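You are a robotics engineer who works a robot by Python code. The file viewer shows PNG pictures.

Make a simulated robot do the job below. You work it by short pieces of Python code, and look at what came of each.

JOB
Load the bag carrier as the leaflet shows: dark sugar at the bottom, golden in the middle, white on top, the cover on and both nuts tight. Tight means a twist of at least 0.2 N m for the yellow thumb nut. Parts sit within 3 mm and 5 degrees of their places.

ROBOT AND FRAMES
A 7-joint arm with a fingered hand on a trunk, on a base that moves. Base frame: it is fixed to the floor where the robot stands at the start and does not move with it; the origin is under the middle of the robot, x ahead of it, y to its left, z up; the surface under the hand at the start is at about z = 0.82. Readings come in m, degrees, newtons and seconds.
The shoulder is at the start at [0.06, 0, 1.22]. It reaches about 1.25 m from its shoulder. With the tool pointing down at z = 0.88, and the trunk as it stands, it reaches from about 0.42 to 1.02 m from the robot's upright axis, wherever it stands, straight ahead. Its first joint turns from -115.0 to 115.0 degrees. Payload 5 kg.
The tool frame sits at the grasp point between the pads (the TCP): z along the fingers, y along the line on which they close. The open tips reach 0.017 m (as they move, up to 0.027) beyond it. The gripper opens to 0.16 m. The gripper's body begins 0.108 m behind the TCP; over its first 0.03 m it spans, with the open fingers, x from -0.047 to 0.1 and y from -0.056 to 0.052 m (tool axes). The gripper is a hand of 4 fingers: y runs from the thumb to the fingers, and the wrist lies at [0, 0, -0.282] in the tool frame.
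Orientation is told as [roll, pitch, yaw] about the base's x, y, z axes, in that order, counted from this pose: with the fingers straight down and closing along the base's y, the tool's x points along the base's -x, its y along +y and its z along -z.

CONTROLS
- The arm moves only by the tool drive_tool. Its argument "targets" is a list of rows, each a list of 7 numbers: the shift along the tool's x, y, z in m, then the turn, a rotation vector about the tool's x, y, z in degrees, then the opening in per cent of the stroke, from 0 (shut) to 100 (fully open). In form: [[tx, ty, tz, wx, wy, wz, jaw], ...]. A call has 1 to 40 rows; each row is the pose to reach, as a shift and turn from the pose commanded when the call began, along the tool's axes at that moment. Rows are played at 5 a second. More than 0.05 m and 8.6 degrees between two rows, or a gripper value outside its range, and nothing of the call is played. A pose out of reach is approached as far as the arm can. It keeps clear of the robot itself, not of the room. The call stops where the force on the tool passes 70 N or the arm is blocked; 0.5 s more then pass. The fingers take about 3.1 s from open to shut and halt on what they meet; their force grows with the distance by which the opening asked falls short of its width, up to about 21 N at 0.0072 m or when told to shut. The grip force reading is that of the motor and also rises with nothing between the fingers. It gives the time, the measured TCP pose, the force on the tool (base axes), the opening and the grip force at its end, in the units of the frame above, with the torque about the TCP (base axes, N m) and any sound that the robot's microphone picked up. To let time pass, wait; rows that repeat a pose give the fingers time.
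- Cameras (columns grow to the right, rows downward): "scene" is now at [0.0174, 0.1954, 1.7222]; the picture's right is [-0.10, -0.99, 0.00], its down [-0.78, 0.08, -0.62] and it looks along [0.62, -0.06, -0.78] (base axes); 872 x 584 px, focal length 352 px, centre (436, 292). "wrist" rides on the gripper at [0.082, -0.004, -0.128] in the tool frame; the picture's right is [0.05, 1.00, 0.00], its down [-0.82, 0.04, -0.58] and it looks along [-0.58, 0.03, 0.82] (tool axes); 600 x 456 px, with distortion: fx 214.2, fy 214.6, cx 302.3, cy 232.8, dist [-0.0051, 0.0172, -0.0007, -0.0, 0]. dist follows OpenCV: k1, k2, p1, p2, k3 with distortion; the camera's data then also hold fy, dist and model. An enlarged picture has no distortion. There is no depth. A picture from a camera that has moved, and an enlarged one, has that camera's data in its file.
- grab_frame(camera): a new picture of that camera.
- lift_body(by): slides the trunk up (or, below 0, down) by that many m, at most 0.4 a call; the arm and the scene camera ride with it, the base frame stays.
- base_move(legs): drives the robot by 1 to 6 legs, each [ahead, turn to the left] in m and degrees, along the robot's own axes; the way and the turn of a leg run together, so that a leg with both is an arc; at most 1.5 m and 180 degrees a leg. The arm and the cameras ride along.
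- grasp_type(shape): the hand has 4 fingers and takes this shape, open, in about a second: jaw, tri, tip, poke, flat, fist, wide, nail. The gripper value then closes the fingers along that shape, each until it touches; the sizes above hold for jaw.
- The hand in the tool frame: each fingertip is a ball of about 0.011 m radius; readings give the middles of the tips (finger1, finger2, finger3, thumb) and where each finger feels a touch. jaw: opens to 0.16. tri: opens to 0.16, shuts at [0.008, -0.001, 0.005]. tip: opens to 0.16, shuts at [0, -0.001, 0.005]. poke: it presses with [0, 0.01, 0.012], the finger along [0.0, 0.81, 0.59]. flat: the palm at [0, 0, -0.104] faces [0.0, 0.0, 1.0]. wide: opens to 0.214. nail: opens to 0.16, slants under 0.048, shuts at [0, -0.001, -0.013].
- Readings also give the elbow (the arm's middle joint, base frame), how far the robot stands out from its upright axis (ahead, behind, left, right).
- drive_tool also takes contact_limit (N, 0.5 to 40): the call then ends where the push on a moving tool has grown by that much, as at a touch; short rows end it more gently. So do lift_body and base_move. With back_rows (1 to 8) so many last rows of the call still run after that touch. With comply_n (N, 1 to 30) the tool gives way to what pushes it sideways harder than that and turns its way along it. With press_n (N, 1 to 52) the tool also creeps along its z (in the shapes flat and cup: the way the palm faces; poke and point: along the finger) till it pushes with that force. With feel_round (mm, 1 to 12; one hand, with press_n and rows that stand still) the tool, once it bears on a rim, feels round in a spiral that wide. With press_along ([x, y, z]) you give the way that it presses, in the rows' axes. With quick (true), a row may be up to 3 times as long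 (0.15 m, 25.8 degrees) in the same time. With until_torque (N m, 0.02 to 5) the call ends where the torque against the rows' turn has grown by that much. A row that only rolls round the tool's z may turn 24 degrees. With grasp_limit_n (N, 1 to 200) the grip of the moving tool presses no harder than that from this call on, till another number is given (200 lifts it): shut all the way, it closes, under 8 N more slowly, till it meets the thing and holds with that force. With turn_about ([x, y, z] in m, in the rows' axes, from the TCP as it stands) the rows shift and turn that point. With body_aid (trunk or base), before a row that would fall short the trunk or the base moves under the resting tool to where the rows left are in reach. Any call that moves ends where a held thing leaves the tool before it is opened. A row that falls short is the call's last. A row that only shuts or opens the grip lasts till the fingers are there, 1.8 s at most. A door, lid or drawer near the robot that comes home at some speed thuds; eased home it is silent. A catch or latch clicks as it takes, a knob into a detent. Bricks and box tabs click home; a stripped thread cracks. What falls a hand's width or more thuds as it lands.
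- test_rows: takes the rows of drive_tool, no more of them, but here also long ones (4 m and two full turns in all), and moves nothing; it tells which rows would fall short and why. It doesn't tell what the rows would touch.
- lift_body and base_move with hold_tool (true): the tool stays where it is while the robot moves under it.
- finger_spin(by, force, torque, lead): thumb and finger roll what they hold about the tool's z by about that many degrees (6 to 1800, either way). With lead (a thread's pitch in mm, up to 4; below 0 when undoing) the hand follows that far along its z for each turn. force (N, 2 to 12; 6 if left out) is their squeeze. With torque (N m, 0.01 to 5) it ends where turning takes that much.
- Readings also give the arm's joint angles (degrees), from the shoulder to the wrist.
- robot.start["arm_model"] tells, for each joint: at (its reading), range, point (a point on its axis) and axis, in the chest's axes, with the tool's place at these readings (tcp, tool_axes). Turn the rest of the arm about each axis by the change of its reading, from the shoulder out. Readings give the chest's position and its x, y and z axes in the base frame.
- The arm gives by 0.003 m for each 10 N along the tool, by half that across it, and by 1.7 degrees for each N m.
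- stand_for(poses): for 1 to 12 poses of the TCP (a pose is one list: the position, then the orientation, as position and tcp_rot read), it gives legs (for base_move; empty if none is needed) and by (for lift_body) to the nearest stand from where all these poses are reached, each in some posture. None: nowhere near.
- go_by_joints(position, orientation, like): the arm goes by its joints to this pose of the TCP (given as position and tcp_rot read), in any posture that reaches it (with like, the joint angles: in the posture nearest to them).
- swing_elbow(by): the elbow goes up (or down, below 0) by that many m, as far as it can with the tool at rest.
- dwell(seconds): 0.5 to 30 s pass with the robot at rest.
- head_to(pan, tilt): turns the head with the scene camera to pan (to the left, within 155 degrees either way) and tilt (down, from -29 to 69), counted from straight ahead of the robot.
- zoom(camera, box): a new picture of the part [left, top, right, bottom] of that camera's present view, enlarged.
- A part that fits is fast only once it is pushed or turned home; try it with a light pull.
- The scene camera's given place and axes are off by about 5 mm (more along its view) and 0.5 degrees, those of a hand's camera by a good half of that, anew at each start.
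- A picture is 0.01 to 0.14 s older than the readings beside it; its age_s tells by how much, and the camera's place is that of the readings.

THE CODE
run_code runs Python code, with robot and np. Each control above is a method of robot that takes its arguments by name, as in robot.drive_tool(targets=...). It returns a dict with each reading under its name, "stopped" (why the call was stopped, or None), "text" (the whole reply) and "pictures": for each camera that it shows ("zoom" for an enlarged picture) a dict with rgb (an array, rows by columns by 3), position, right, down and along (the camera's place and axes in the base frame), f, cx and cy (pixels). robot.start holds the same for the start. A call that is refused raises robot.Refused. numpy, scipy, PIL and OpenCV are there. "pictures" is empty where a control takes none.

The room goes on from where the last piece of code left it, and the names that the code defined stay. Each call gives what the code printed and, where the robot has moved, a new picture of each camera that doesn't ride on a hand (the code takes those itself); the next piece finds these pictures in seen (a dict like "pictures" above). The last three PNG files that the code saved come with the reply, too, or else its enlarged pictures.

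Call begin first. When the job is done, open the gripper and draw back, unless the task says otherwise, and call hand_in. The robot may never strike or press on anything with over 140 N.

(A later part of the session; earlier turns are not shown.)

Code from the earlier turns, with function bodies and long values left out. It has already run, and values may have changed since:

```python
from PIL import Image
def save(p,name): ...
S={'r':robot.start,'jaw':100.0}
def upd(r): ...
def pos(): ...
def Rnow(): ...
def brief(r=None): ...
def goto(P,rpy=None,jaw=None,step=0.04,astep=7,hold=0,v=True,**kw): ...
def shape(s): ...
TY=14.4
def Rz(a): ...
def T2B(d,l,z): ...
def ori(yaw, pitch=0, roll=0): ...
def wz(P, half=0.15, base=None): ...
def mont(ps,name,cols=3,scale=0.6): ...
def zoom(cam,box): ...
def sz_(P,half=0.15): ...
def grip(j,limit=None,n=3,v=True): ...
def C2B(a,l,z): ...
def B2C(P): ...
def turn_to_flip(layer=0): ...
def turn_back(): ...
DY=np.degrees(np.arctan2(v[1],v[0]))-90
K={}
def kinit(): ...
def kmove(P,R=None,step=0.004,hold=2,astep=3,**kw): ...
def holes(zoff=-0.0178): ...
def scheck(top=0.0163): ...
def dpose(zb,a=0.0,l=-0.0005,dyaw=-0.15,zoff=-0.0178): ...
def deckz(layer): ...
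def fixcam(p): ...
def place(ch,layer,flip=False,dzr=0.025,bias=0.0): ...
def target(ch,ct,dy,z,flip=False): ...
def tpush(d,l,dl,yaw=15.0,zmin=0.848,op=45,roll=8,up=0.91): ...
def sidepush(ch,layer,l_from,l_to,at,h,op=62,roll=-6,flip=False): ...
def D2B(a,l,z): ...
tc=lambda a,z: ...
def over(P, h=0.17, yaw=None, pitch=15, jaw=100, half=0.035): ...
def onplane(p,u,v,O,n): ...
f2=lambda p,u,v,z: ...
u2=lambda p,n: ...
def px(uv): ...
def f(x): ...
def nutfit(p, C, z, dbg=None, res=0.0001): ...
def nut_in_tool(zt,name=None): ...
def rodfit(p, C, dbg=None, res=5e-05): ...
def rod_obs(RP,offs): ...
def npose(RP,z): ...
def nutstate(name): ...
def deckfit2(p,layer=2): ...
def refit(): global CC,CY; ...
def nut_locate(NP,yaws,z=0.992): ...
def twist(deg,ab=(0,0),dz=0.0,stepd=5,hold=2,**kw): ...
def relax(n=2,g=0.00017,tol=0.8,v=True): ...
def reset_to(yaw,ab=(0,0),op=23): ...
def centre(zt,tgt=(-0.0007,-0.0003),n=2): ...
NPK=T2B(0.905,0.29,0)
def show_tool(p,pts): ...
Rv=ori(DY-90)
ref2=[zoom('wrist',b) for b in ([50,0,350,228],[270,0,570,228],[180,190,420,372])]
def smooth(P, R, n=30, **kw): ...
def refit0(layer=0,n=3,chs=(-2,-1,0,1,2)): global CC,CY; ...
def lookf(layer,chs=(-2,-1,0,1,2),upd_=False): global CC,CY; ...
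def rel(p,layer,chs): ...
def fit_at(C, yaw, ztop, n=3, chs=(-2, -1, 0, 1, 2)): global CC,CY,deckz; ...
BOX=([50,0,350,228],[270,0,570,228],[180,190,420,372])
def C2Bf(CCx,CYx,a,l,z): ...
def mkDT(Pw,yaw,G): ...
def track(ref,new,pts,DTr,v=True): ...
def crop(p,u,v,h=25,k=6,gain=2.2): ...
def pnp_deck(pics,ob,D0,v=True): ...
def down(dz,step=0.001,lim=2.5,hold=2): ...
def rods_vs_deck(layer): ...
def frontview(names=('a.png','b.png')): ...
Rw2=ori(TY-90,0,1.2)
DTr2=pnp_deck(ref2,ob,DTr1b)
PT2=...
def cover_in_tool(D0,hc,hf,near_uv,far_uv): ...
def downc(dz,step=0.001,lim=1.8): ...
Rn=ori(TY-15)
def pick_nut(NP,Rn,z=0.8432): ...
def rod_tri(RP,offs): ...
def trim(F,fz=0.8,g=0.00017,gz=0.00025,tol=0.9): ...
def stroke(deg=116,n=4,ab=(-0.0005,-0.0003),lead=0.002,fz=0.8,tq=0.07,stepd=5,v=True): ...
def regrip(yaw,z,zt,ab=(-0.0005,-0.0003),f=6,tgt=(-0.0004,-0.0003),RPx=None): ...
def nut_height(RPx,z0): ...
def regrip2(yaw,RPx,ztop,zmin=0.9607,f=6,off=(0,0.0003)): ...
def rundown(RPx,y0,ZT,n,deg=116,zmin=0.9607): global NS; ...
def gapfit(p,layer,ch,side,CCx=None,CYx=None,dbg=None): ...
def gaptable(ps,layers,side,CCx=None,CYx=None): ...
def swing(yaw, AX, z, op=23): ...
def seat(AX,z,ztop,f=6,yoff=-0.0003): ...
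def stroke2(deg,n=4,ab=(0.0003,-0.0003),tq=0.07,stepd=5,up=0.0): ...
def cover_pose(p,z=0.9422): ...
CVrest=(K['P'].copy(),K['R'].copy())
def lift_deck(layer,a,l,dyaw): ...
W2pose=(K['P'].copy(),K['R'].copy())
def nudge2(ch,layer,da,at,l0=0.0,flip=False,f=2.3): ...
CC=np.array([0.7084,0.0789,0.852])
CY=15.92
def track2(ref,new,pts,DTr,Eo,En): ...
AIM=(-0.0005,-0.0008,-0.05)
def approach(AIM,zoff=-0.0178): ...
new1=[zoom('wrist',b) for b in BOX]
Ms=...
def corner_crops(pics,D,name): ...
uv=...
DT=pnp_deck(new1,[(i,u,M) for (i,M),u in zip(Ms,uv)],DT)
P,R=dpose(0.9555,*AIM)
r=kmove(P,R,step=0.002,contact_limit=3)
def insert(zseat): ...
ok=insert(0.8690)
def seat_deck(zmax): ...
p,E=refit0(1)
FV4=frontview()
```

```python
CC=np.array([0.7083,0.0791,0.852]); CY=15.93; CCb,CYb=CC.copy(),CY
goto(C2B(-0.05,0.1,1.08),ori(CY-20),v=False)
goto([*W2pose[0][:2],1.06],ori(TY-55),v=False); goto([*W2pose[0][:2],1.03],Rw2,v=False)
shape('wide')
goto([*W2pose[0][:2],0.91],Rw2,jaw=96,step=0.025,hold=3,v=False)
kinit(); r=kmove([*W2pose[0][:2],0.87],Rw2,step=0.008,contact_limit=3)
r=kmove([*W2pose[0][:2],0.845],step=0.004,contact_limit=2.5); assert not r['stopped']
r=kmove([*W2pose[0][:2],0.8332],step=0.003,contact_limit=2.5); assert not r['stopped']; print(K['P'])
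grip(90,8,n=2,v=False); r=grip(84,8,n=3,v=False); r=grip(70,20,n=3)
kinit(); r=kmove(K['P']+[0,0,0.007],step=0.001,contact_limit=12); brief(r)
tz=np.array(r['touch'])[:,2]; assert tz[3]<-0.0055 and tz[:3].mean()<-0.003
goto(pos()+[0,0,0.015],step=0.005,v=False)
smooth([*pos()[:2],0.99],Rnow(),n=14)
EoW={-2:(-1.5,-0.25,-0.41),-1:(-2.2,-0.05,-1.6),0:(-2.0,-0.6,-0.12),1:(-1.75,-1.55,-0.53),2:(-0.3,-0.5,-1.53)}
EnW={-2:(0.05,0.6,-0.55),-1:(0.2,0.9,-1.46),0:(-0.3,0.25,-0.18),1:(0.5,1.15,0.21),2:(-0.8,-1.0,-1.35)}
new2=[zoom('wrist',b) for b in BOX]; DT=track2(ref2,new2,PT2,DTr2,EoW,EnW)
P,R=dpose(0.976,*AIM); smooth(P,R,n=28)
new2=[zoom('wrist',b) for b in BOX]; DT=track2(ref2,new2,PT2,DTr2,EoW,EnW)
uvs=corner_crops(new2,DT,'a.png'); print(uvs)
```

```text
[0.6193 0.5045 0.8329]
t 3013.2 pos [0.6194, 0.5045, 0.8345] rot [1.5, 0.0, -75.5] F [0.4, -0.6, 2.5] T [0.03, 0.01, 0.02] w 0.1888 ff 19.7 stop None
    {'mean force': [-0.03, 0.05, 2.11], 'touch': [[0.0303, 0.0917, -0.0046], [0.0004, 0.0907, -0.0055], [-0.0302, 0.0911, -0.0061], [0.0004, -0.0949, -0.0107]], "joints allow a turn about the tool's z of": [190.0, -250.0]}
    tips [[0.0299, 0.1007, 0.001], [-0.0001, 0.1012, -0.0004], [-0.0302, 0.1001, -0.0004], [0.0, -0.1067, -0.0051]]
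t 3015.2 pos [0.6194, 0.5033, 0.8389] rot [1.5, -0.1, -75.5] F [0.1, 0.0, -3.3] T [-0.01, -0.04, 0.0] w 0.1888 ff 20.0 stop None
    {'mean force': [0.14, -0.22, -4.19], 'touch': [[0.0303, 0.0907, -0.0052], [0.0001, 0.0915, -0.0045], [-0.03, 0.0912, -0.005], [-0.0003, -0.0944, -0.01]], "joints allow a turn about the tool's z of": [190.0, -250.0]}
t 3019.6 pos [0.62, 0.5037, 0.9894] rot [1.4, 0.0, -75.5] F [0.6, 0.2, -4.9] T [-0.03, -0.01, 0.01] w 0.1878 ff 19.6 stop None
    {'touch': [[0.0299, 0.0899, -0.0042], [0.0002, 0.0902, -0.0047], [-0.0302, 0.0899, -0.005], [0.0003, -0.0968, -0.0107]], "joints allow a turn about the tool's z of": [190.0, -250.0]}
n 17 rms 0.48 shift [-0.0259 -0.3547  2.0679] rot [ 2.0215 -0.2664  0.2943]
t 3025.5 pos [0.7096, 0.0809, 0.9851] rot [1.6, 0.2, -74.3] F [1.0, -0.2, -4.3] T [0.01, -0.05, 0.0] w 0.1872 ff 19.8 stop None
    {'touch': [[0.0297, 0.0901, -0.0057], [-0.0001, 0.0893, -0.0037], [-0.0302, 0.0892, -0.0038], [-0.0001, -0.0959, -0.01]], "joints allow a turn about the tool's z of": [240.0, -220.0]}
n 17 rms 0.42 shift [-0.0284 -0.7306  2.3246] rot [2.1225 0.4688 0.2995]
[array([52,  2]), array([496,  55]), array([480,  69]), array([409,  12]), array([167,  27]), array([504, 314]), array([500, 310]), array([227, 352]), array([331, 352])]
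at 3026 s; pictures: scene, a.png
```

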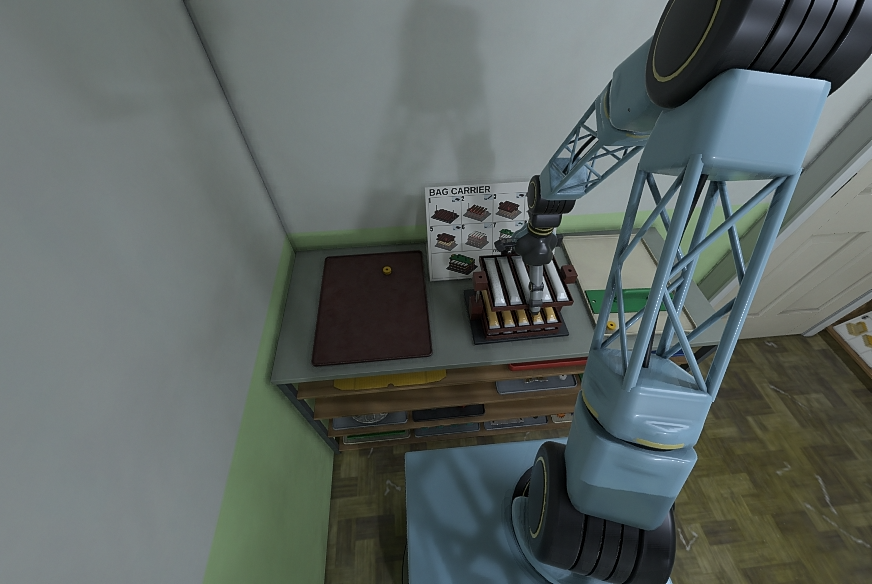

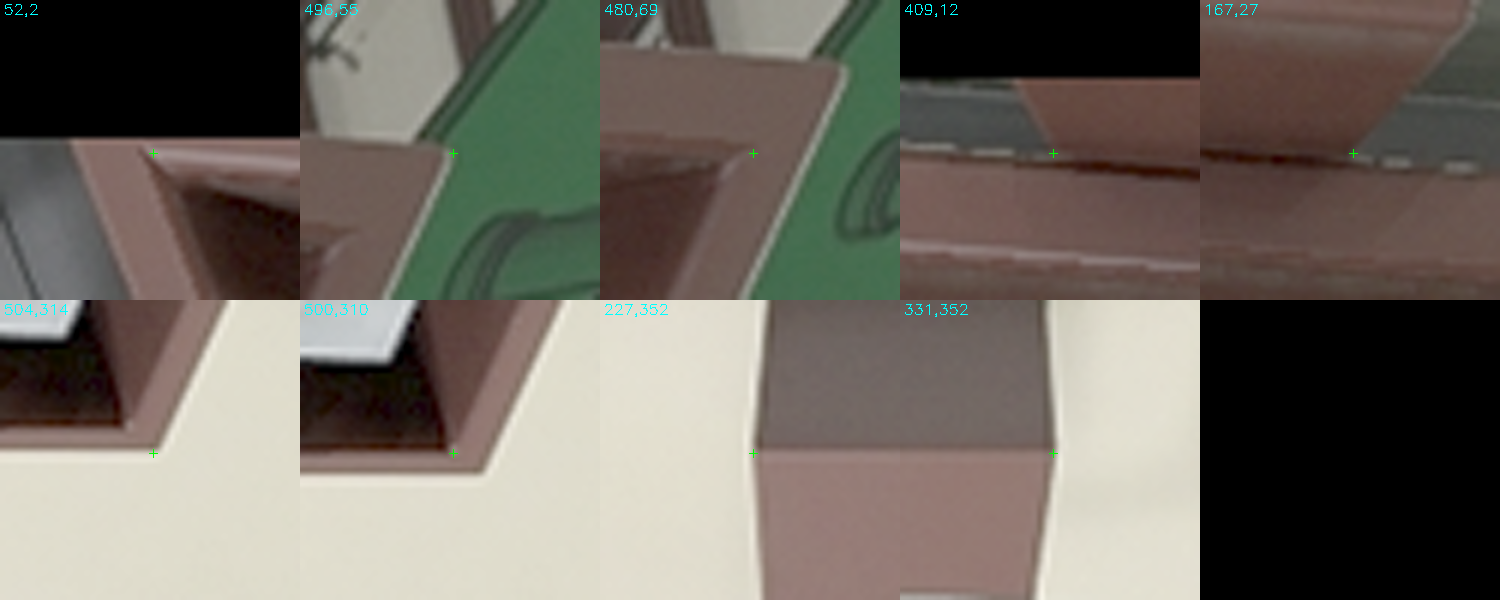

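```python
AIM=(-0.0008,-0.0008,0.0)
approach(AIM); scheck()
ok=insert(0.9032); print(ok)
```

```text
[[-1.4, 122.2, 960.0], [-0.9, -124.2, 960.5]] [0.25, -0.59, -4.55] None
[[-1.1, 122.4, 955.4], [-0.5, -124.0, 955.8]] [-0.2, 0.07, -4.61] None
[[-1.2, 122.9, 950.9], [-0.2, -123.5, 951.3]] [0.37, -0.13, -4.5] [-0.01, -0.01, -0.06] None
[[-0.7, 122.9, 945.8], [-0.3, -123.4, 946.0]] [-0.3, -0.34, -4.02] [-0.01, 0.0, 0.02] None
[[-0.8, 123.1, 940.8], [0.1, -123.2, 941.5]] [0.14, -0.25, -4.05] [-0.02, -0.02, 0.0] None
[[-1.0, 123.1, 935.4], [-0.2, -123.3, 935.9]] [0.4, -0.29, -4.33] [0.03, -0.01, 0.01] None
[[-0.9, 123.4, 920.8], [-0.2, -123.0, 921.3]] [-0.02, -0.1, -4.64] [0.01, 0.0, 0.01] None
[[-1.3, 123.1, 910.0], [-0.3, -123.3, 909.7]] [0.3, -1.8, -4.1] [-0.01, -0.02, -0.01] STOP
False
at 3041 s; pictures: scene, a.png, b.png
```

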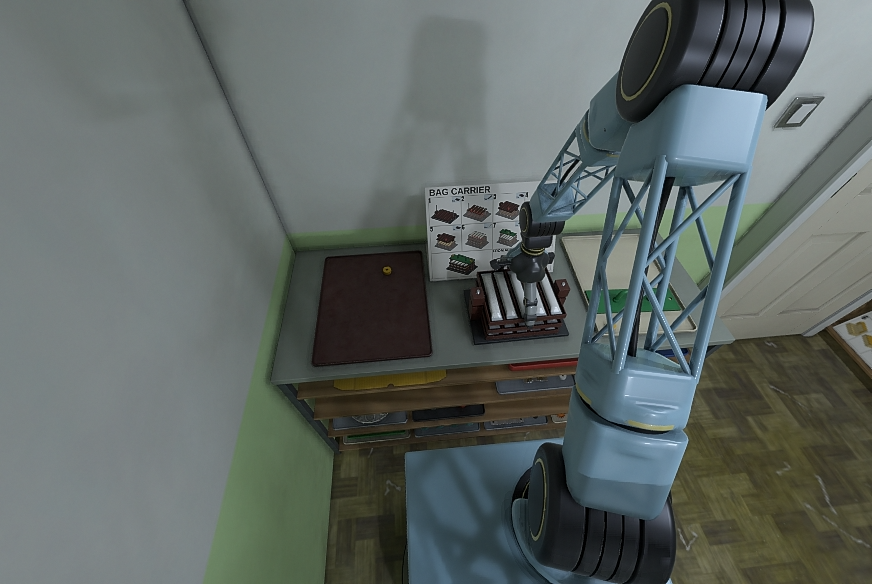

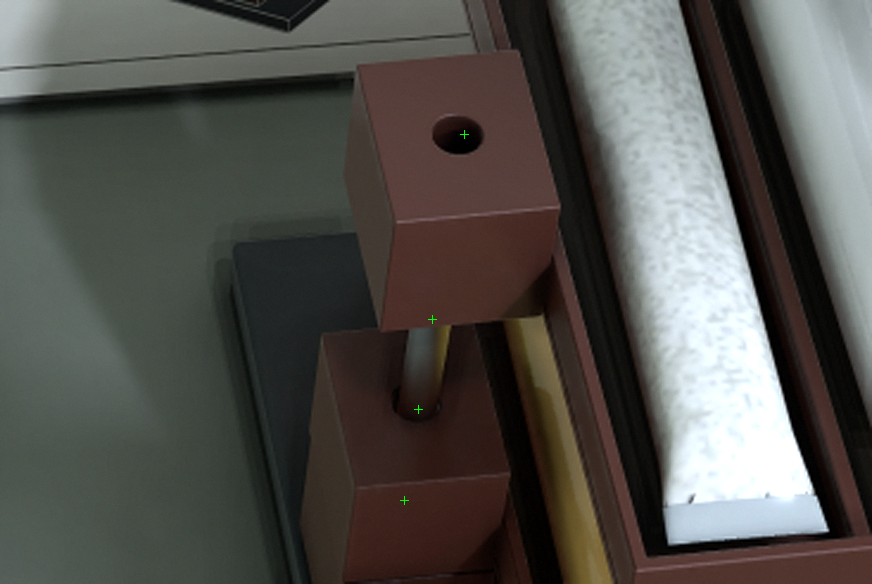

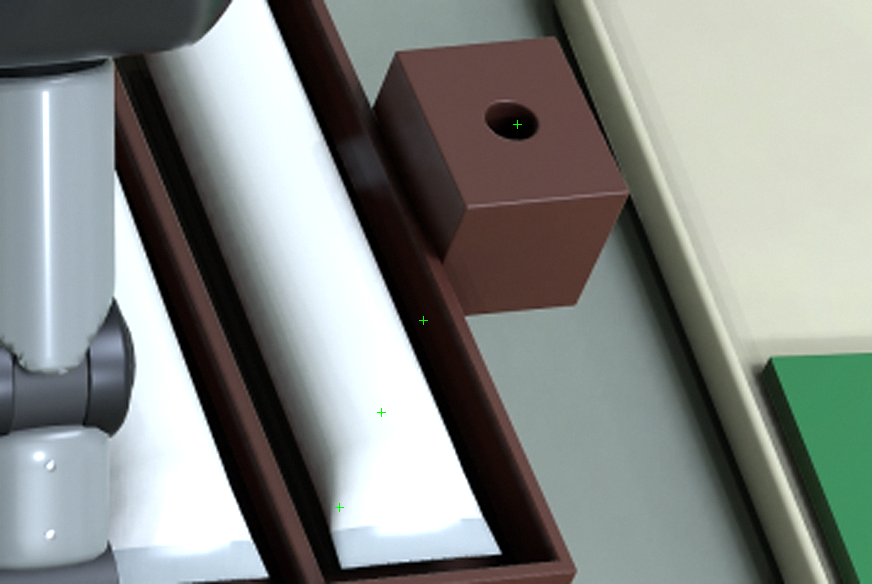

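```python
kmove(K['P']+Rz(CY)@np.array([0.0,-0.0009,0]),hold=1)
ok=insert(0.9032); assert ok
seat_deck(905)
p,E=refit0(2); o,dbg=rods_vs_deck(2)
```

```text
[[-0.9, 122.9, 907.4], [-0.8, -123.5, 907.4]] [-0.5, -0.18, -4.66] [0.0, -0.05, -0.09] None
[[-0.8, 123.2, 902.3], [1.0, -123.2, 902.2]] [-1.0, -1.2, -1.8] [0.06, -0.02, -0.11] STOP
[-0.67, -0.3, -1.97]
[-0.7, -0.4, -2.25] [[-0.8, 123.2, 902.0], [1.0, -123.2, 901.9]]
[-0.5, 0.89, 0.4] [[-0.9, 123.0, 901.8], [1.0, -123.4, 901.7]]
deck: along -0.6 across -0.3 yaw 0.40 inner 179.1 x 209.1
deck: along -0.0 across 0.0 yaw -0.00 inner 179.1 x 209.1
deck: along -0.0 across -0.0 yaw -0.00 inner 179.1 x 209.1
  channel -2 vs deck: along 0.1 across 0.6 yaw -0.57  (0.6)
  channel -1 vs deck: along 0.3 across 1.0 yaw -1.48  (1.1)
  channel  0 vs deck: along -0.3 across 0.3 yaw -0.17  (0.4)
  channel  1 vs deck: along 0.6 across 1.2 yaw 0.21  (1.3)
  channel  2 vs deck: along -0.6 across -1.0 yaw -1.39  (1.2)
[0.7078 0.0787 0.852 ] 16.332078430925442 moved 0.024577125950671946 -4.671065194838192
deck: along 0.0 across -0.0 yaw -0.00 inner 179.1 x 209.1
rod tips in deck frame [[1.2, 124.9], [-0.4, -123.9]] deck vs rods: a -0.4 l -0.5 yaw 0.37
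at 3062 s; pictures: scene, c.png
```

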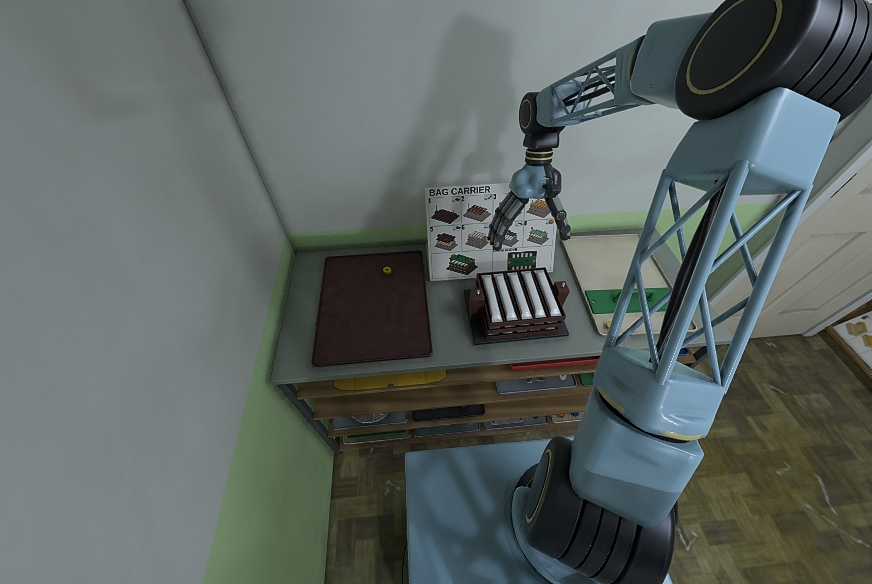

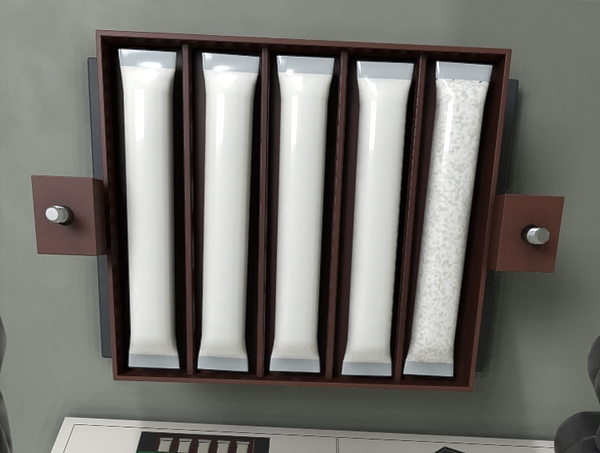

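```python
turn_to_flip()
nudge2(2,2,0.0012,0.026,l0=E[2][1],flip=True)
turn_back(); p,E=refit0(2); o,dbg=rods_vs_deck(2)
```

```text
gap0 5.9 lat -3.4 w 29.7 True
 hand 1.2 [-0.9, -0.5, 4.2] bag moved 0.0 lat 0.1 w 29.9
 hand 2.4 [-0.8, -0.9, 2.4] bag moved 0.9 lat 0.4 w 30.0
 after lift 0.9 lat 0.1
deck: along 0.8 across 0.0 yaw 0.01 inner 179.3 x 209.3
deck: along -0.0 across -0.0 yaw -0.00 inner 179.3 x 209.3
deck: along -0.0 across 0.0 yaw -0.00 inner 179.3 x 209.3
  channel -2 vs deck: along 0.1 across 0.5 yaw -0.61  (0.6)
  channel -1 vs deck: along 0.3 across 1.0 yaw -1.52  (1.0)
  channel  0 vs deck: along -0.3 across 0.3 yaw -0.17  (0.4)
  channel  1 vs deck: along 0.6 across 1.2 yaw 0.23  (1.3)
  channel  2 vs deck: along 0.3 across -0.9 yaw -1.37  (0.9)
[0.7085 0.0789 0.852 ] 16.33882646386411 moved 0.02410055732741105 -4.664317161899525
deck: along 0.0 across -0.0 yaw -0.00 inner 179.3 x 209.3
rod tips in deck frame [[1.0, 125.0], [-0.5, -124.1]] deck vs rods: a -0.3 l -0.4 yaw 0.37
at 3088 s; pictures: scene, c.png
```

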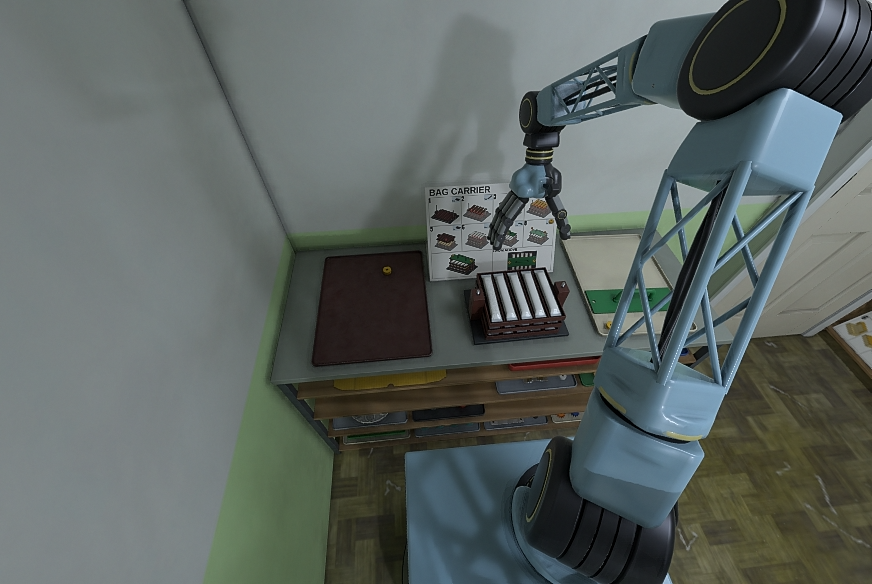

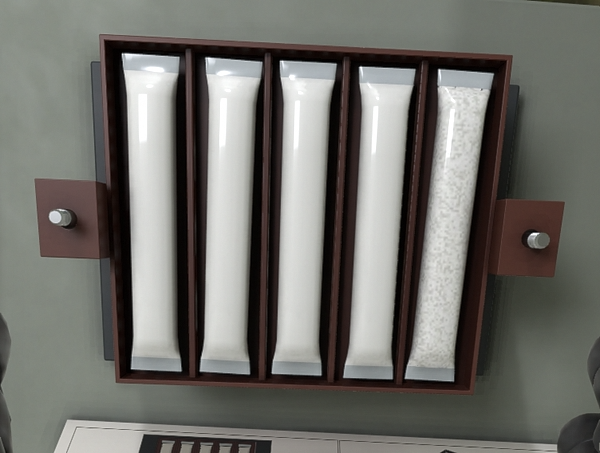

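```python
CC=np.array([0.7083,0.0792,0.852]); CY=15.95; CCb,CYb=CC.copy(),CY
goto(C2B(0,-0.15,1.10),ori(CY-45,5),jaw=22,v=False)
Pg=CVrest[0]+Rz(DY)@np.array([0.0005,-0.001,0])
goto([*Pg[:2],1.02],Rv,jaw=22,v=False,hold=2)
while abs(S['r']['grip_width']-22*0.0016)>0.003: goto(pos(),hold=2,v=False)
goto([*Pg[:2],0.915],Rv,step=0.025,v=False,hold=1)
kinit(); r=kmove([*Pg[:2],0.895],Rv,step=0.005,contact_limit=2.5)
r=kmove([*Pg[:2],0.8757],step=0.004,contact_limit=2.5); assert not r['stopped']
grip(0,6,n=3,v=False); r=grip(0,15,n=3)
r=goto(pos()+[0,0,0.008],step=0.002,contact_limit=6,hold=2)
goto([*pos()[:2],1.03],step=0.015,v=False)
smooth(C2B(0.001,0.007,1.03),ori(CY-90),n=24)
hc=zoom('wrist',[255,0,355,76]); hf=zoom('wrist',[246,250,346,326])
mont([hc,hf],'a.png',cols=2,scale=1)
```

```text
t 3100.3 pos [0.8164, -0.284, 0.8758] rot [0.1, 0.0, -77.1] F [0.1, -0.4, -0.8] T [-0.04, 0.0, 0.0] w 0.01 ff 15.0 stop None
    {'mean force': [-0.15, 0.24, 0.01], 'touch': [[0.0291, 0.0062, 0.0047], [0.0002, 0.005, 0.0041], [-0.0301, 0.005, 0.0037], [0.0002, -0.0078, 0.0029]], "joints allow a turn about the tool's z of": [250.0, -170.0]}
    tips [[0.0298, 0.0141, 0.0057], [0.0004, 0.0138, 0.0061], [-0.0301, 0.0127, 0.0056], [-0.0001, -0.0182, 0.0047]]
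t 3101.9 pos [0.8175, -0.2842, 0.8836] rot [0.1, 0.1, -77.1] F [0.3, -1.0, -2.6] T [0.04, 0.0, -0.01] w 0.0104 ff 14.6 stop None
    {'mean force': [0.09, 0.37, -1.62], 'touch': [[0.0299, 0.006, 0.0043], [0.0, 0.0057, 0.0041], [-0.0301, 0.0046, 0.0039], [-0.0001, -0.0086, 0.0031]], "joints allow a turn about the tool's z of": [250.0, -170.0]}
t 3109.6 pos [0.7063, 0.0865, 1.0295] rot [0.0, 0.4, -74.3] F [-0.9, 0.1, -1.1] T [0.01, -0.02, 0.0] w 0.0105 ff 15.1 stop None
    {'touch': [[0.0303, 0.006, 0.0039], [0.0004, 0.0054, 0.0037], [-0.0305, 0.0053, 0.0043], [-0.0002, -0.0084, 0.0027]], "joints allow a turn about the tool's z of": [240.0, -220.0]}
at 3110 s; pictures: scene, a.png
```

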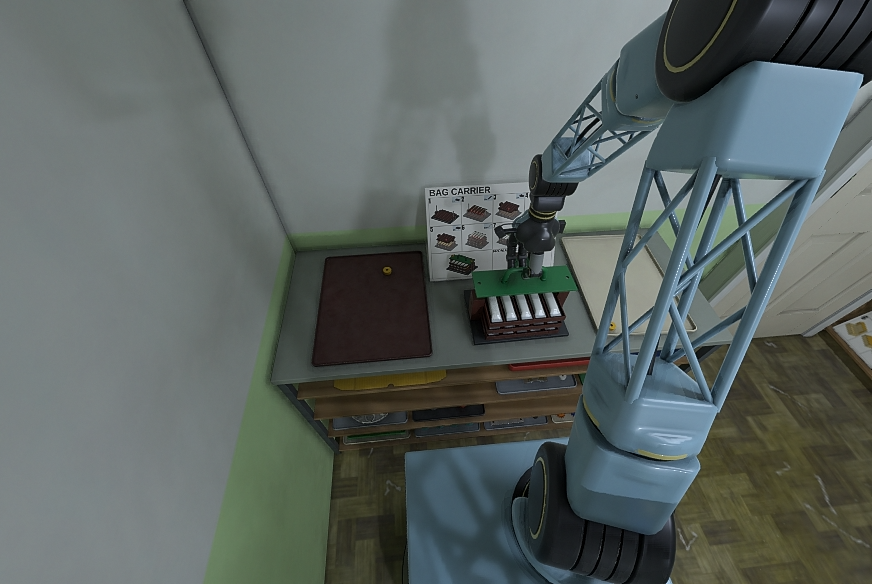

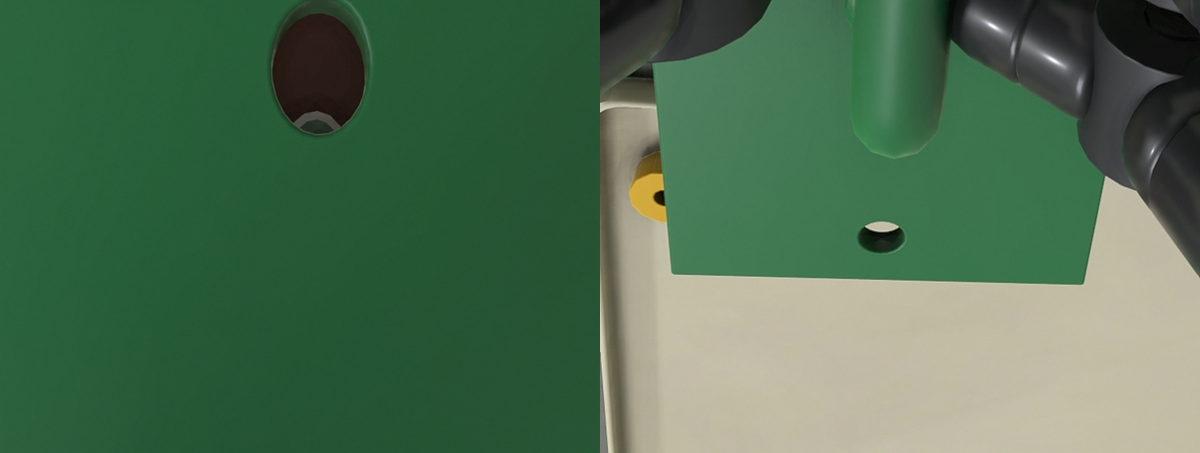

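```python
DT=cover_in_tool((np.array([-0.007,-0.001,0.046]),ori(-90).T),hc,hf,(317,137.5),(281,237))
AIMc=(-0.0005,-0.0007,0.1)
P,R=dpose(0.976,*AIMc,zoff=-0.004); goto(P,R,step=0.004,hold=1,v=False)
approach(AIMc,zoff=-0.004)
def cshow():
    hc2=zoom('wrist',[255,0,355,76]); hf2=zoom('wrist',[246,250,346,326])
    mont([hc2,hf2]+[sz_(C2B(0,s*0.123,0.95),0.05)['rgb'][64:520,136:736] for s in (1,-1)],'a.png',cols=2,scale=1)
r=downc(0.005)
if not r['stopped']: r=downc(0.004)
cshow()
```

```text
rms 0.25 [-7.5701 -1.7455 45.4882] [1.0549 0.172  0.7962] 0.011563196007247265 [-0.2 -0.2 -0.2 -0.2  0.4  0.5 -0.  -0.   0.  -0.   0.1  0.1  0.1  0.1
 -0.   0.  -0.3 -0.2 -0.1 -0.1  0.3  0.  -0.  -0.8  0. ]
[[-1.1, 122.4, 959.7], [-0.1, -124.0, 960.2]] [-0.42, -0.51, -1.57] None
[[-0.7, 122.5, 955.2], [0.3, -123.9, 955.7]] [-0.64, 0.16, -1.42] None
[[-0.2, 122.5, 949.5], [0.6, -123.9, 950.3]] [0.29, -0.22, -1.67] [0.0, 0.01, 0.01] None
[[-0.5, 122.4, 945.5], [1.0, -124.0, 946.1]] [-0.52, -0.54, -1.69] [0.01, 0.03, -0.01] None
at 3118 s; pictures: scene, a.png
```

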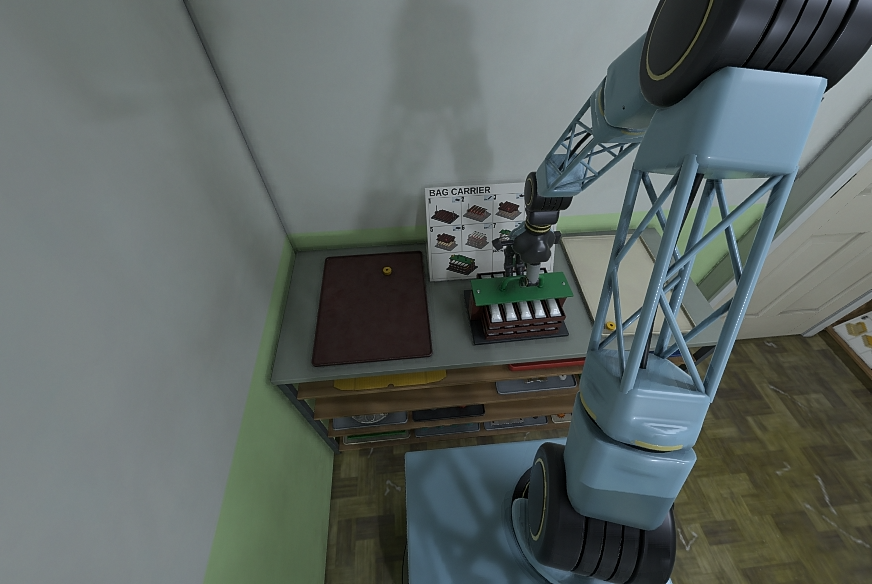

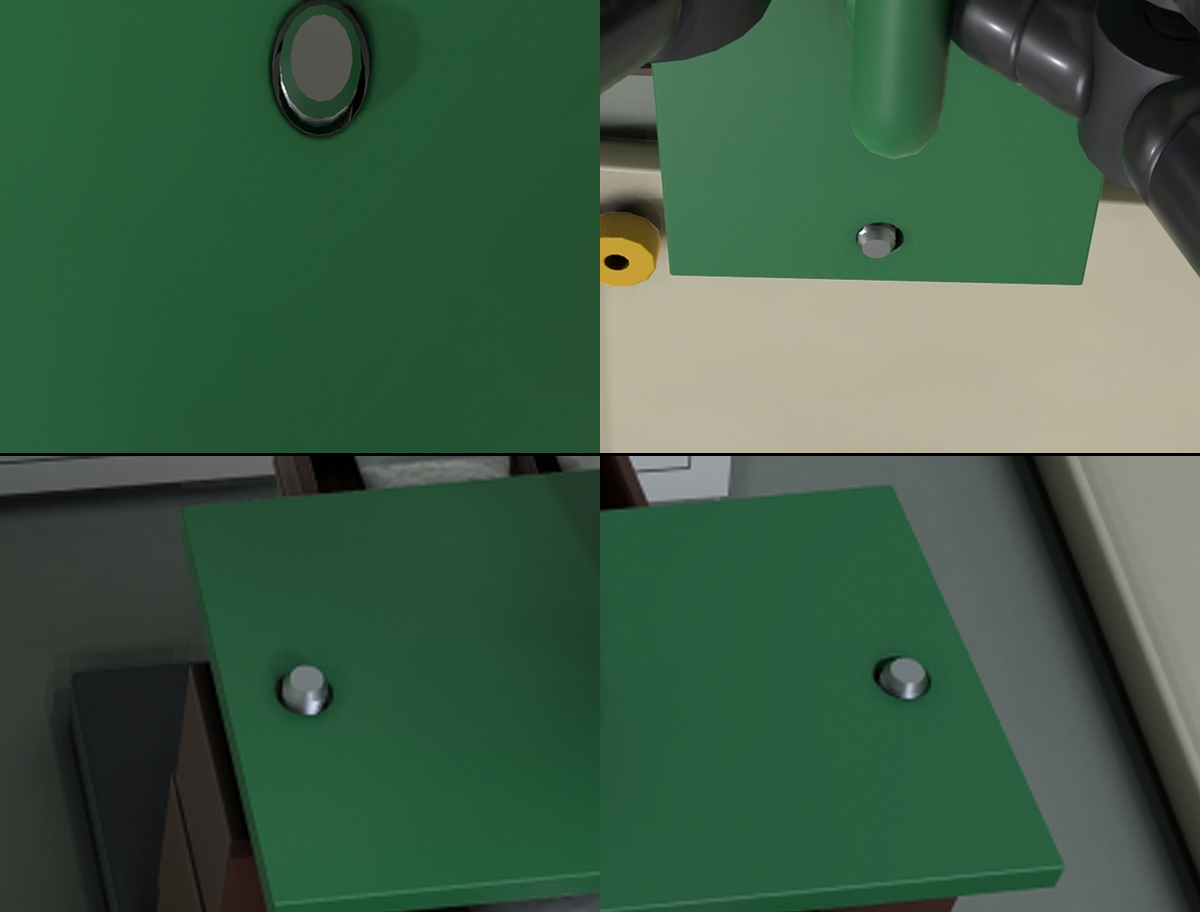

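```python
kmove(K['P']+Rz(CY)@np.array([-0.0003,-0.0001,0.0]),Rz(-0.15)@K['R'],step=0.001,hold=1)
r=downc(0.0055)
if not r['stopped']: r=downc(0.006,0.0006,lim=2.5)
r=upd(robot.dwell(seconds=0.6)); print(r['mean force'])
assert holes(-0.004)[:,2].mean()<939.2
for i in range(2):
    if r['mean force'][2]>-0.6: break
    r=kmove(K['P']+[0,0,-0.0006],step=0.0003); print(r['mean force'],holes(-0.004).round(1).tolist())
grip(22,n=3,v=False)
goto(pos()+[0,0,0.03],step=0.008,v=False); goto([*pos()[:2],1.10],step=0.03,v=False)
goto(C2B(0,0,1.11),ori(CY-45,10),jaw=100,v=False)
p,E=refit0(2); cover_pose(p)
FV5=frontview(); G5=gaptable(FV5,(0,1,2),-1); CC5,CY5=CC.copy(),CY
save(sz_(C2B(0,0,0.9),0.2),'b.png'); mont(FV5,'a.png',cols=2,scale=1)
```

```text
[[-0.3, 121.8, 939.6], [1.2, -124.6, 940.4]] [0.09, -0.07, -1.89] [0.01, 0.0, -0.01] None
[[0.5, 121.8, 938.0], [1.5, -124.6, 938.4]] [-0.7, -0.4, -0.9] [0.02, 0.02, 0.03] STOP
[-0.28, -0.13, -1.71]
[-0.31, -0.24, -0.6] [[-0.3, 122.2, 937.6], [0.3, -124.2, 937.6]]
[-0.29, 0.23, 0.37] [[-0.7, 122.4, 937.2], [-0.1, -124.0, 937.3]]
deck: along -0.5 across -1.1 yaw 0.36 inner 179.1 x 209.1
deck: along 0.0 across 0.0 yaw 0.00 inner 179.1 x 209.1
deck: along 0.0 across 0.0 yaw 0.00 inner 179.1 x 209.1
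  channel -2 vs deck: along 0.1 across 0.6 yaw -0.59  (0.6)
  channel -1 vs deck: along 0.2 across 1.0 yaw -1.50  (1.0)
  channel  0 vs deck: along -0.3 across 0.3 yaw -0.16  (0.4)
  channel  1 vs deck: along 0.6 across 1.2 yaw 0.23  (1.3)
  channel  2 vs deck: along 0.3 across -0.9 yaw -1.40  (0.9)
[0.7081 0.078  0.852 ] 16.308625751611142 moved 0.02512791033016108 -4.694517874152492
cover: a 0.4 l 1.0 yaw -0.08 size 89.5 x 274.2
layer 0 -2: gap 5.4 lat -0.6 (w 30.0) | -1: gap 5.7 lat 1.3 (w 30.0) | 0: gap 5.6 lat 0.6 (w 30.0) | 1: gap 5.5 lat 0.5 (w 30.0) | 2: gap 5.9 lat 1.8 (w 30.0)
layer 1 -2: gap 5.8 lat 1.1 (w 29.9) | -1: gap 5.0 lat 0.1 (w 29.9) | 0: gap 5.9 lat 0.5 (w 29.9) | 1: gap 4.8 lat 0.4 (w 30.0) | 2: gap 4.9 lat 1.8 (w 29.9)
layer 2 -2: gap 6.1 lat 1.0 (w 29.9) | -1: gap 6.3 lat 2.8 (w 29.8) | 0: gap 5.8 lat 0.6 (w 29.9) | 1: gap 6.7 lat 1.3 (w 29.9) | 2: gap 6.3 lat 1.9 (w 29.9)
at 3138 s; pictures: scene, c.png, b.png, a.png
```

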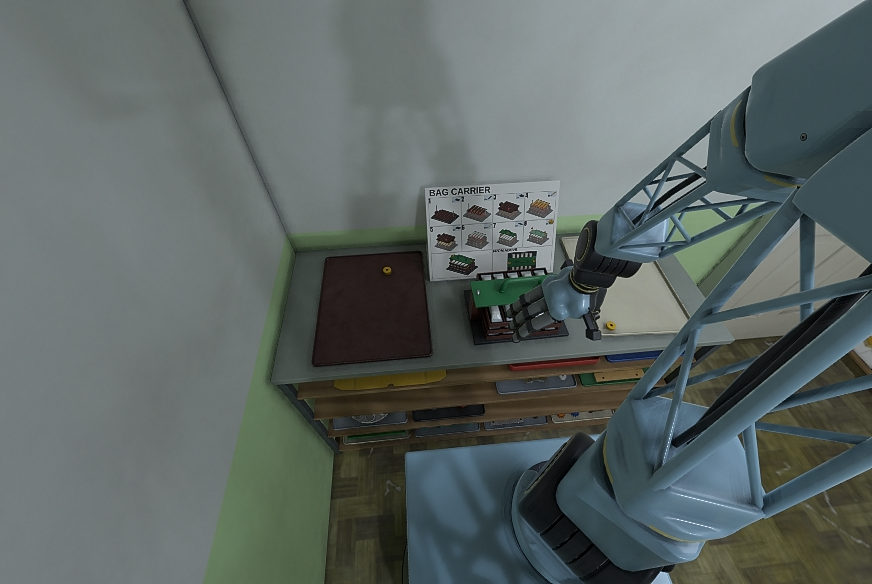

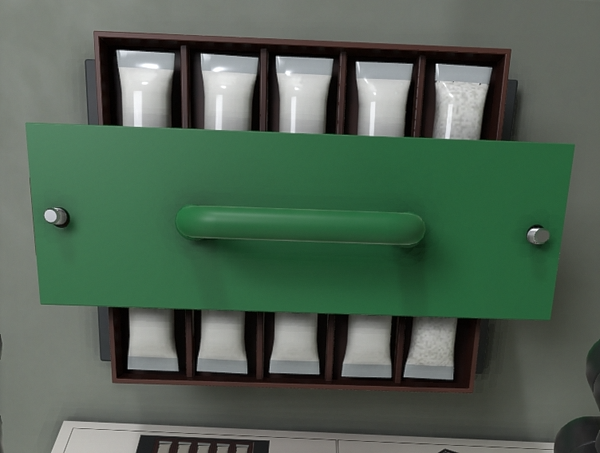

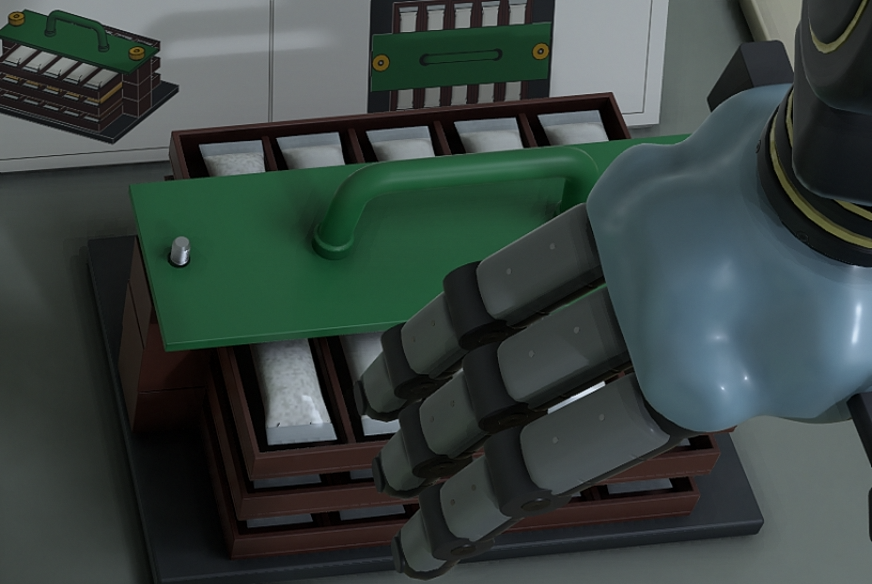

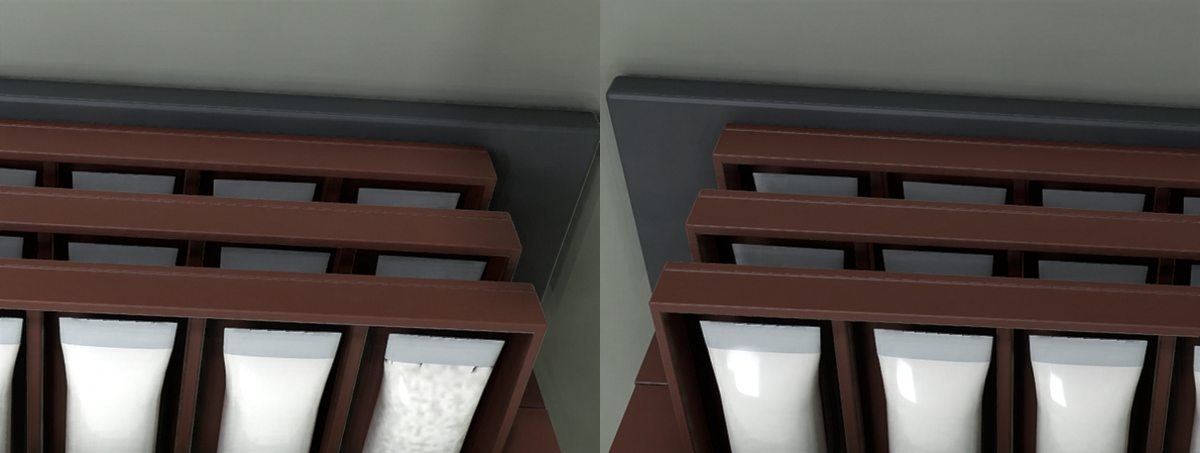

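```python
CC=np.array([0.7083,0.0791,0.852]); CY=15.95
goto(T2B(0.66,0.1,1.09),ori(TY-10),v=False); goto(T2B(0.78,0.25,1.06),Rn,v=False)
shape('tip'); NP=np.r_[NPK[:2],0.8395]
goto([*NP[:2],0.93],Rn,jaw=23,step=0.035,hold=3,v=False)
while S['r']['grip_width']>0.04: goto(pos(),hold=2,v=False)
goto([*NP[:2],0.875],Rn,step=0.02,hold=1,v=False); kinit(); kmove([*NP[:2],0.868],Rn)
p=fixcam(wz(NP,0.04)); c,dia,q=nutfit(p,NP,0.8395); print((c-NP)*1000,dia,q); assert q>0.75
NT=pick_nut(c.copy(),Rn); assert abs(NT[0])<0.003 and S['r']['grip_width']>0.019
goto([*pos()[:2],1.03],step=0.025,v=False)
Rr=ori(CY-22); RP=C2B(0,0.1232,0.952)
goto(T2B(0.75,0.2,1.03),Rr,step=0.03,v=False)
goto(np.r_[RP[:2],1.0]+Rr[:,0]*-0.03,Rr,step=0.025,hold=2,v=False); kinit()
X,dbg=rod_tri(RP,[(-0.06,0.985),(-0.04,0.98),(-0.022,0.978),(-0.008,0.99),(0.0,1.0)])
mont(dbg,'b.png',cols=5,scale=0.8)
```

```text
[0.2884 1.6578 0.    ] 0.008502711195639563 0.8403740525245667
nut in tool [0.2702 0.1697 9.6672] bore 8.58 q 0.84
t 3152.7 pos [0.8049, 0.5078, 0.8431] rot [-0.3, 0.1, -0.5] F [0.0, 0.1, -0.1] T [0.01, -0.01, -0.02] w 0.0383 ff 0.0 stop None
    {'mean force': [-0.03, -0.12, 0.11], "joints allow a turn about the tool's z of": [250.0, -150.0]}
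[0.8052 0.5075 0.8431]
t 3154.6 pos [0.8049, 0.5078, 0.8431] rot [-0.3, 0.1, -0.5] F [0.1, -0.2, 0.7] T [-0.01, 0.04, -0.02] w 0.0249 ff 5.6 stop None
    {'mean force': [-0.15, 0.06, -0.04], 'touch': [None, [-0.0004, 0.0114, 0.0056], None, [0.001, -0.0147, 0.0041]], "joints allow a turn about the tool's z of": [250.0, -150.0]}
    tips [[0.0297, 0.1057, -0.0008], [-0.0006, 0.0211, 0.0066], [-0.0295, 0.1048, -0.0001], [0.0, -0.0253, 0.0047]]
nut in tool [ 0.818  -0.6372  3.6206] bore 8.58 q 0.78
t 3156.0 pos [0.8039, 0.5077, 0.8548] rot [-0.3, 0.1, -0.5] F [0.5, -1.0, -0.5] T [0.01, -0.02, -0.01] w 0.0249 ff 6.0 stop None
    {'touch': [None, [0.0001, 0.012, 0.0066], None, [0.0012, -0.0138, 0.0035]], "joints allow a turn about the tool's z of": [260.0, -150.0]}
nut in tool [ 0.822  -0.6325  3.6206] bore 8.59 q 0.78
rod [  1.0096 123.2755 952.    ]
rod [  0.8173 123.3304 952.    ]
rod [  0.3846 122.7261 952.    ]
rod [  0.8516 122.9046 952.    ]
rod [ -0.2265 125.1368 952.    ]
tri [  1.4873 123.1561 949.1016] [0.0001, 0.0001, 0.0008, 0.0008, 0.0016]
at 3170 s; pictures: scene, a.png, b.png
```

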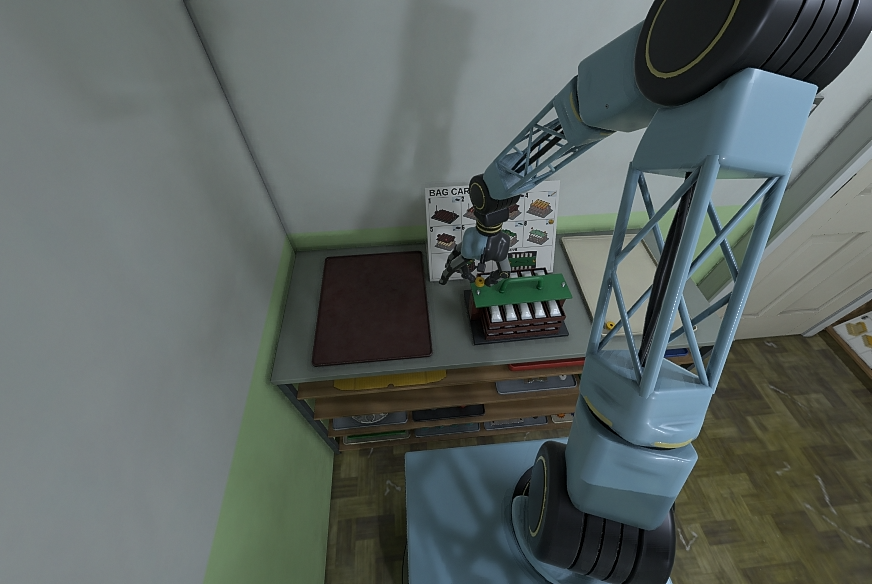

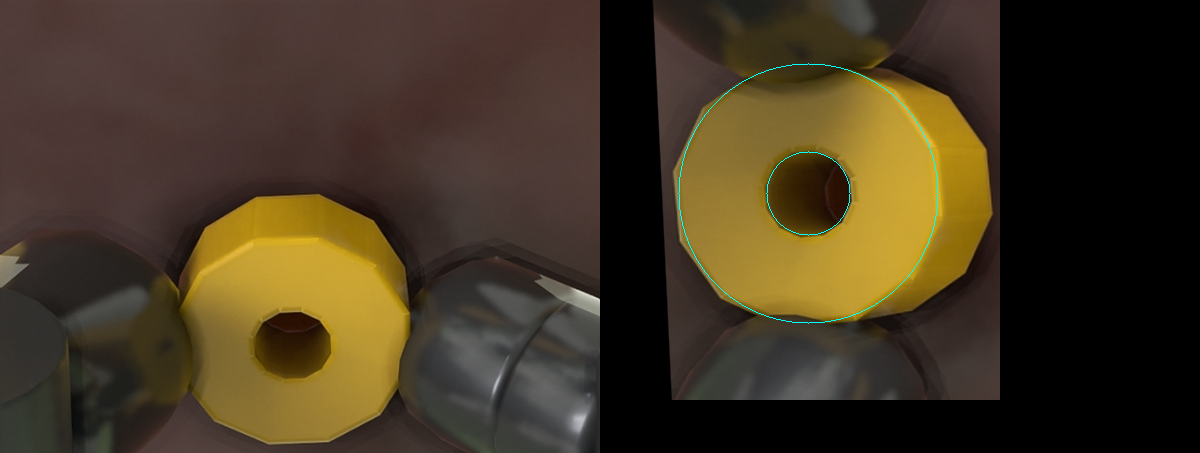

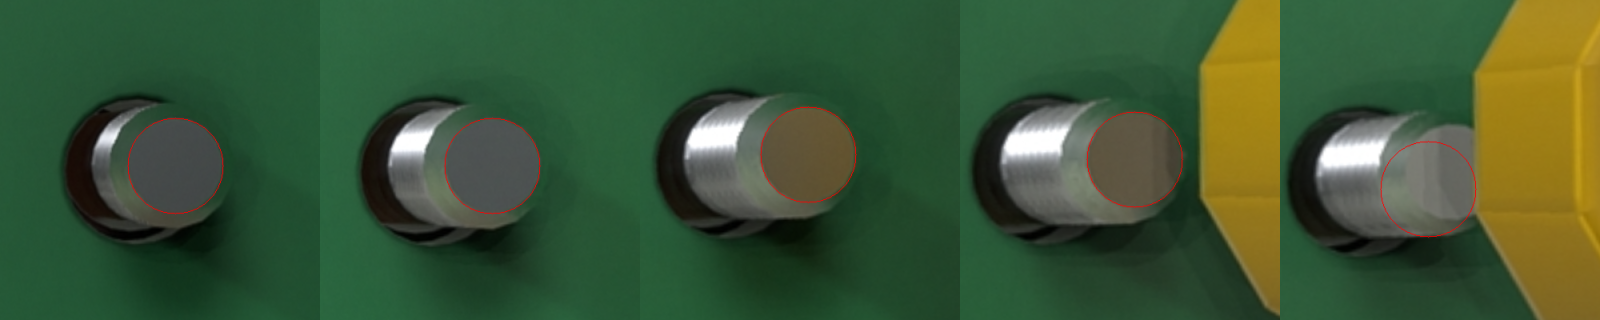

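```python
RPL=C2B(0.00072,0.12308,0.9523); RPc=RPL; NT=nut_in_tool(0.0038)
def put_nut(RPx):
    kmove(npose(RPx,0.982),step=0.006); r=kmove(npose(RPx,0.976),step=0.003)
    r=kmove(npose(RPx,0.963),step=0.0007,contact_limit=1.6); print(r['stopped'] and 'stop',r.get('mean force',r['wrist_force']),B2C(K['P'])*1000)
    if K['P'][2]>0.9695: return False
    relax(1)
    for i in range(7):
        r=upd(robot.drive_tool(targets=[[0,0,0.0005,0,0,0,0.0]]*4)); print(r['mean force'],r['position'][2])
        if r['mean force'][2]>1.0: return True
    return False
ok=put_nut(RPL); c=nutstate('a.png')
if ok:
    r,st=stroke(116,ab=(NT[0]+0.0003,-0.0003),lead=0.001,fz=1.5); c=nutstate('b.png')
```

```text
nut in tool [0.5342 0.063  3.8   ] bore 8.66 q 0.85
stop [1.2, -1.4, -1.7] [  2.436  123.2343 965.4086]
  F [ 1.02  0.   -0.7 ]
[1.07, -0.15, -1.89] 0.9646
[0.38, -0.54, -0.52] 0.9644
[-0.14, 0.11, 1.93] 0.964
nut in tool [ 0.051  -0.2065  4.    ] bore 8.67 q 0.87 TCP [  2.436  123.2343 965.4086]
 yaw -51.0 P [  2.2 122.1 963.6] F [0.71, -0.86, 0.5] Tz 0.01 w 0.0262 tips x -0.0006 -0.0001  
 yaw -79.8 P [  2.2 121.7 964. ] F [-0.89, -1.25, 0.09] Tz -0.01 w 0.025 tips x -0.0002 -0.0001  
 yaw -108.8 P [ -0.4 121.  965.4] F [-0.82, -1.89, 0.89] Tz 0.0 w 0.0238 tips x 0.0 -0.0001  
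 yaw -138.0 P [ -1. 121. 964.] F [-3.81, -1.21, 1.11] Tz 0.02 w 0.0232 tips x 0.0 -0.0001  
nut in tool [-0.39  -1.331  4.   ] bore 8.63 q 0.91 TCP [  2.436  123.2343 965.4086]
at 3188 s; pictures: scene, a.png, b.png
```

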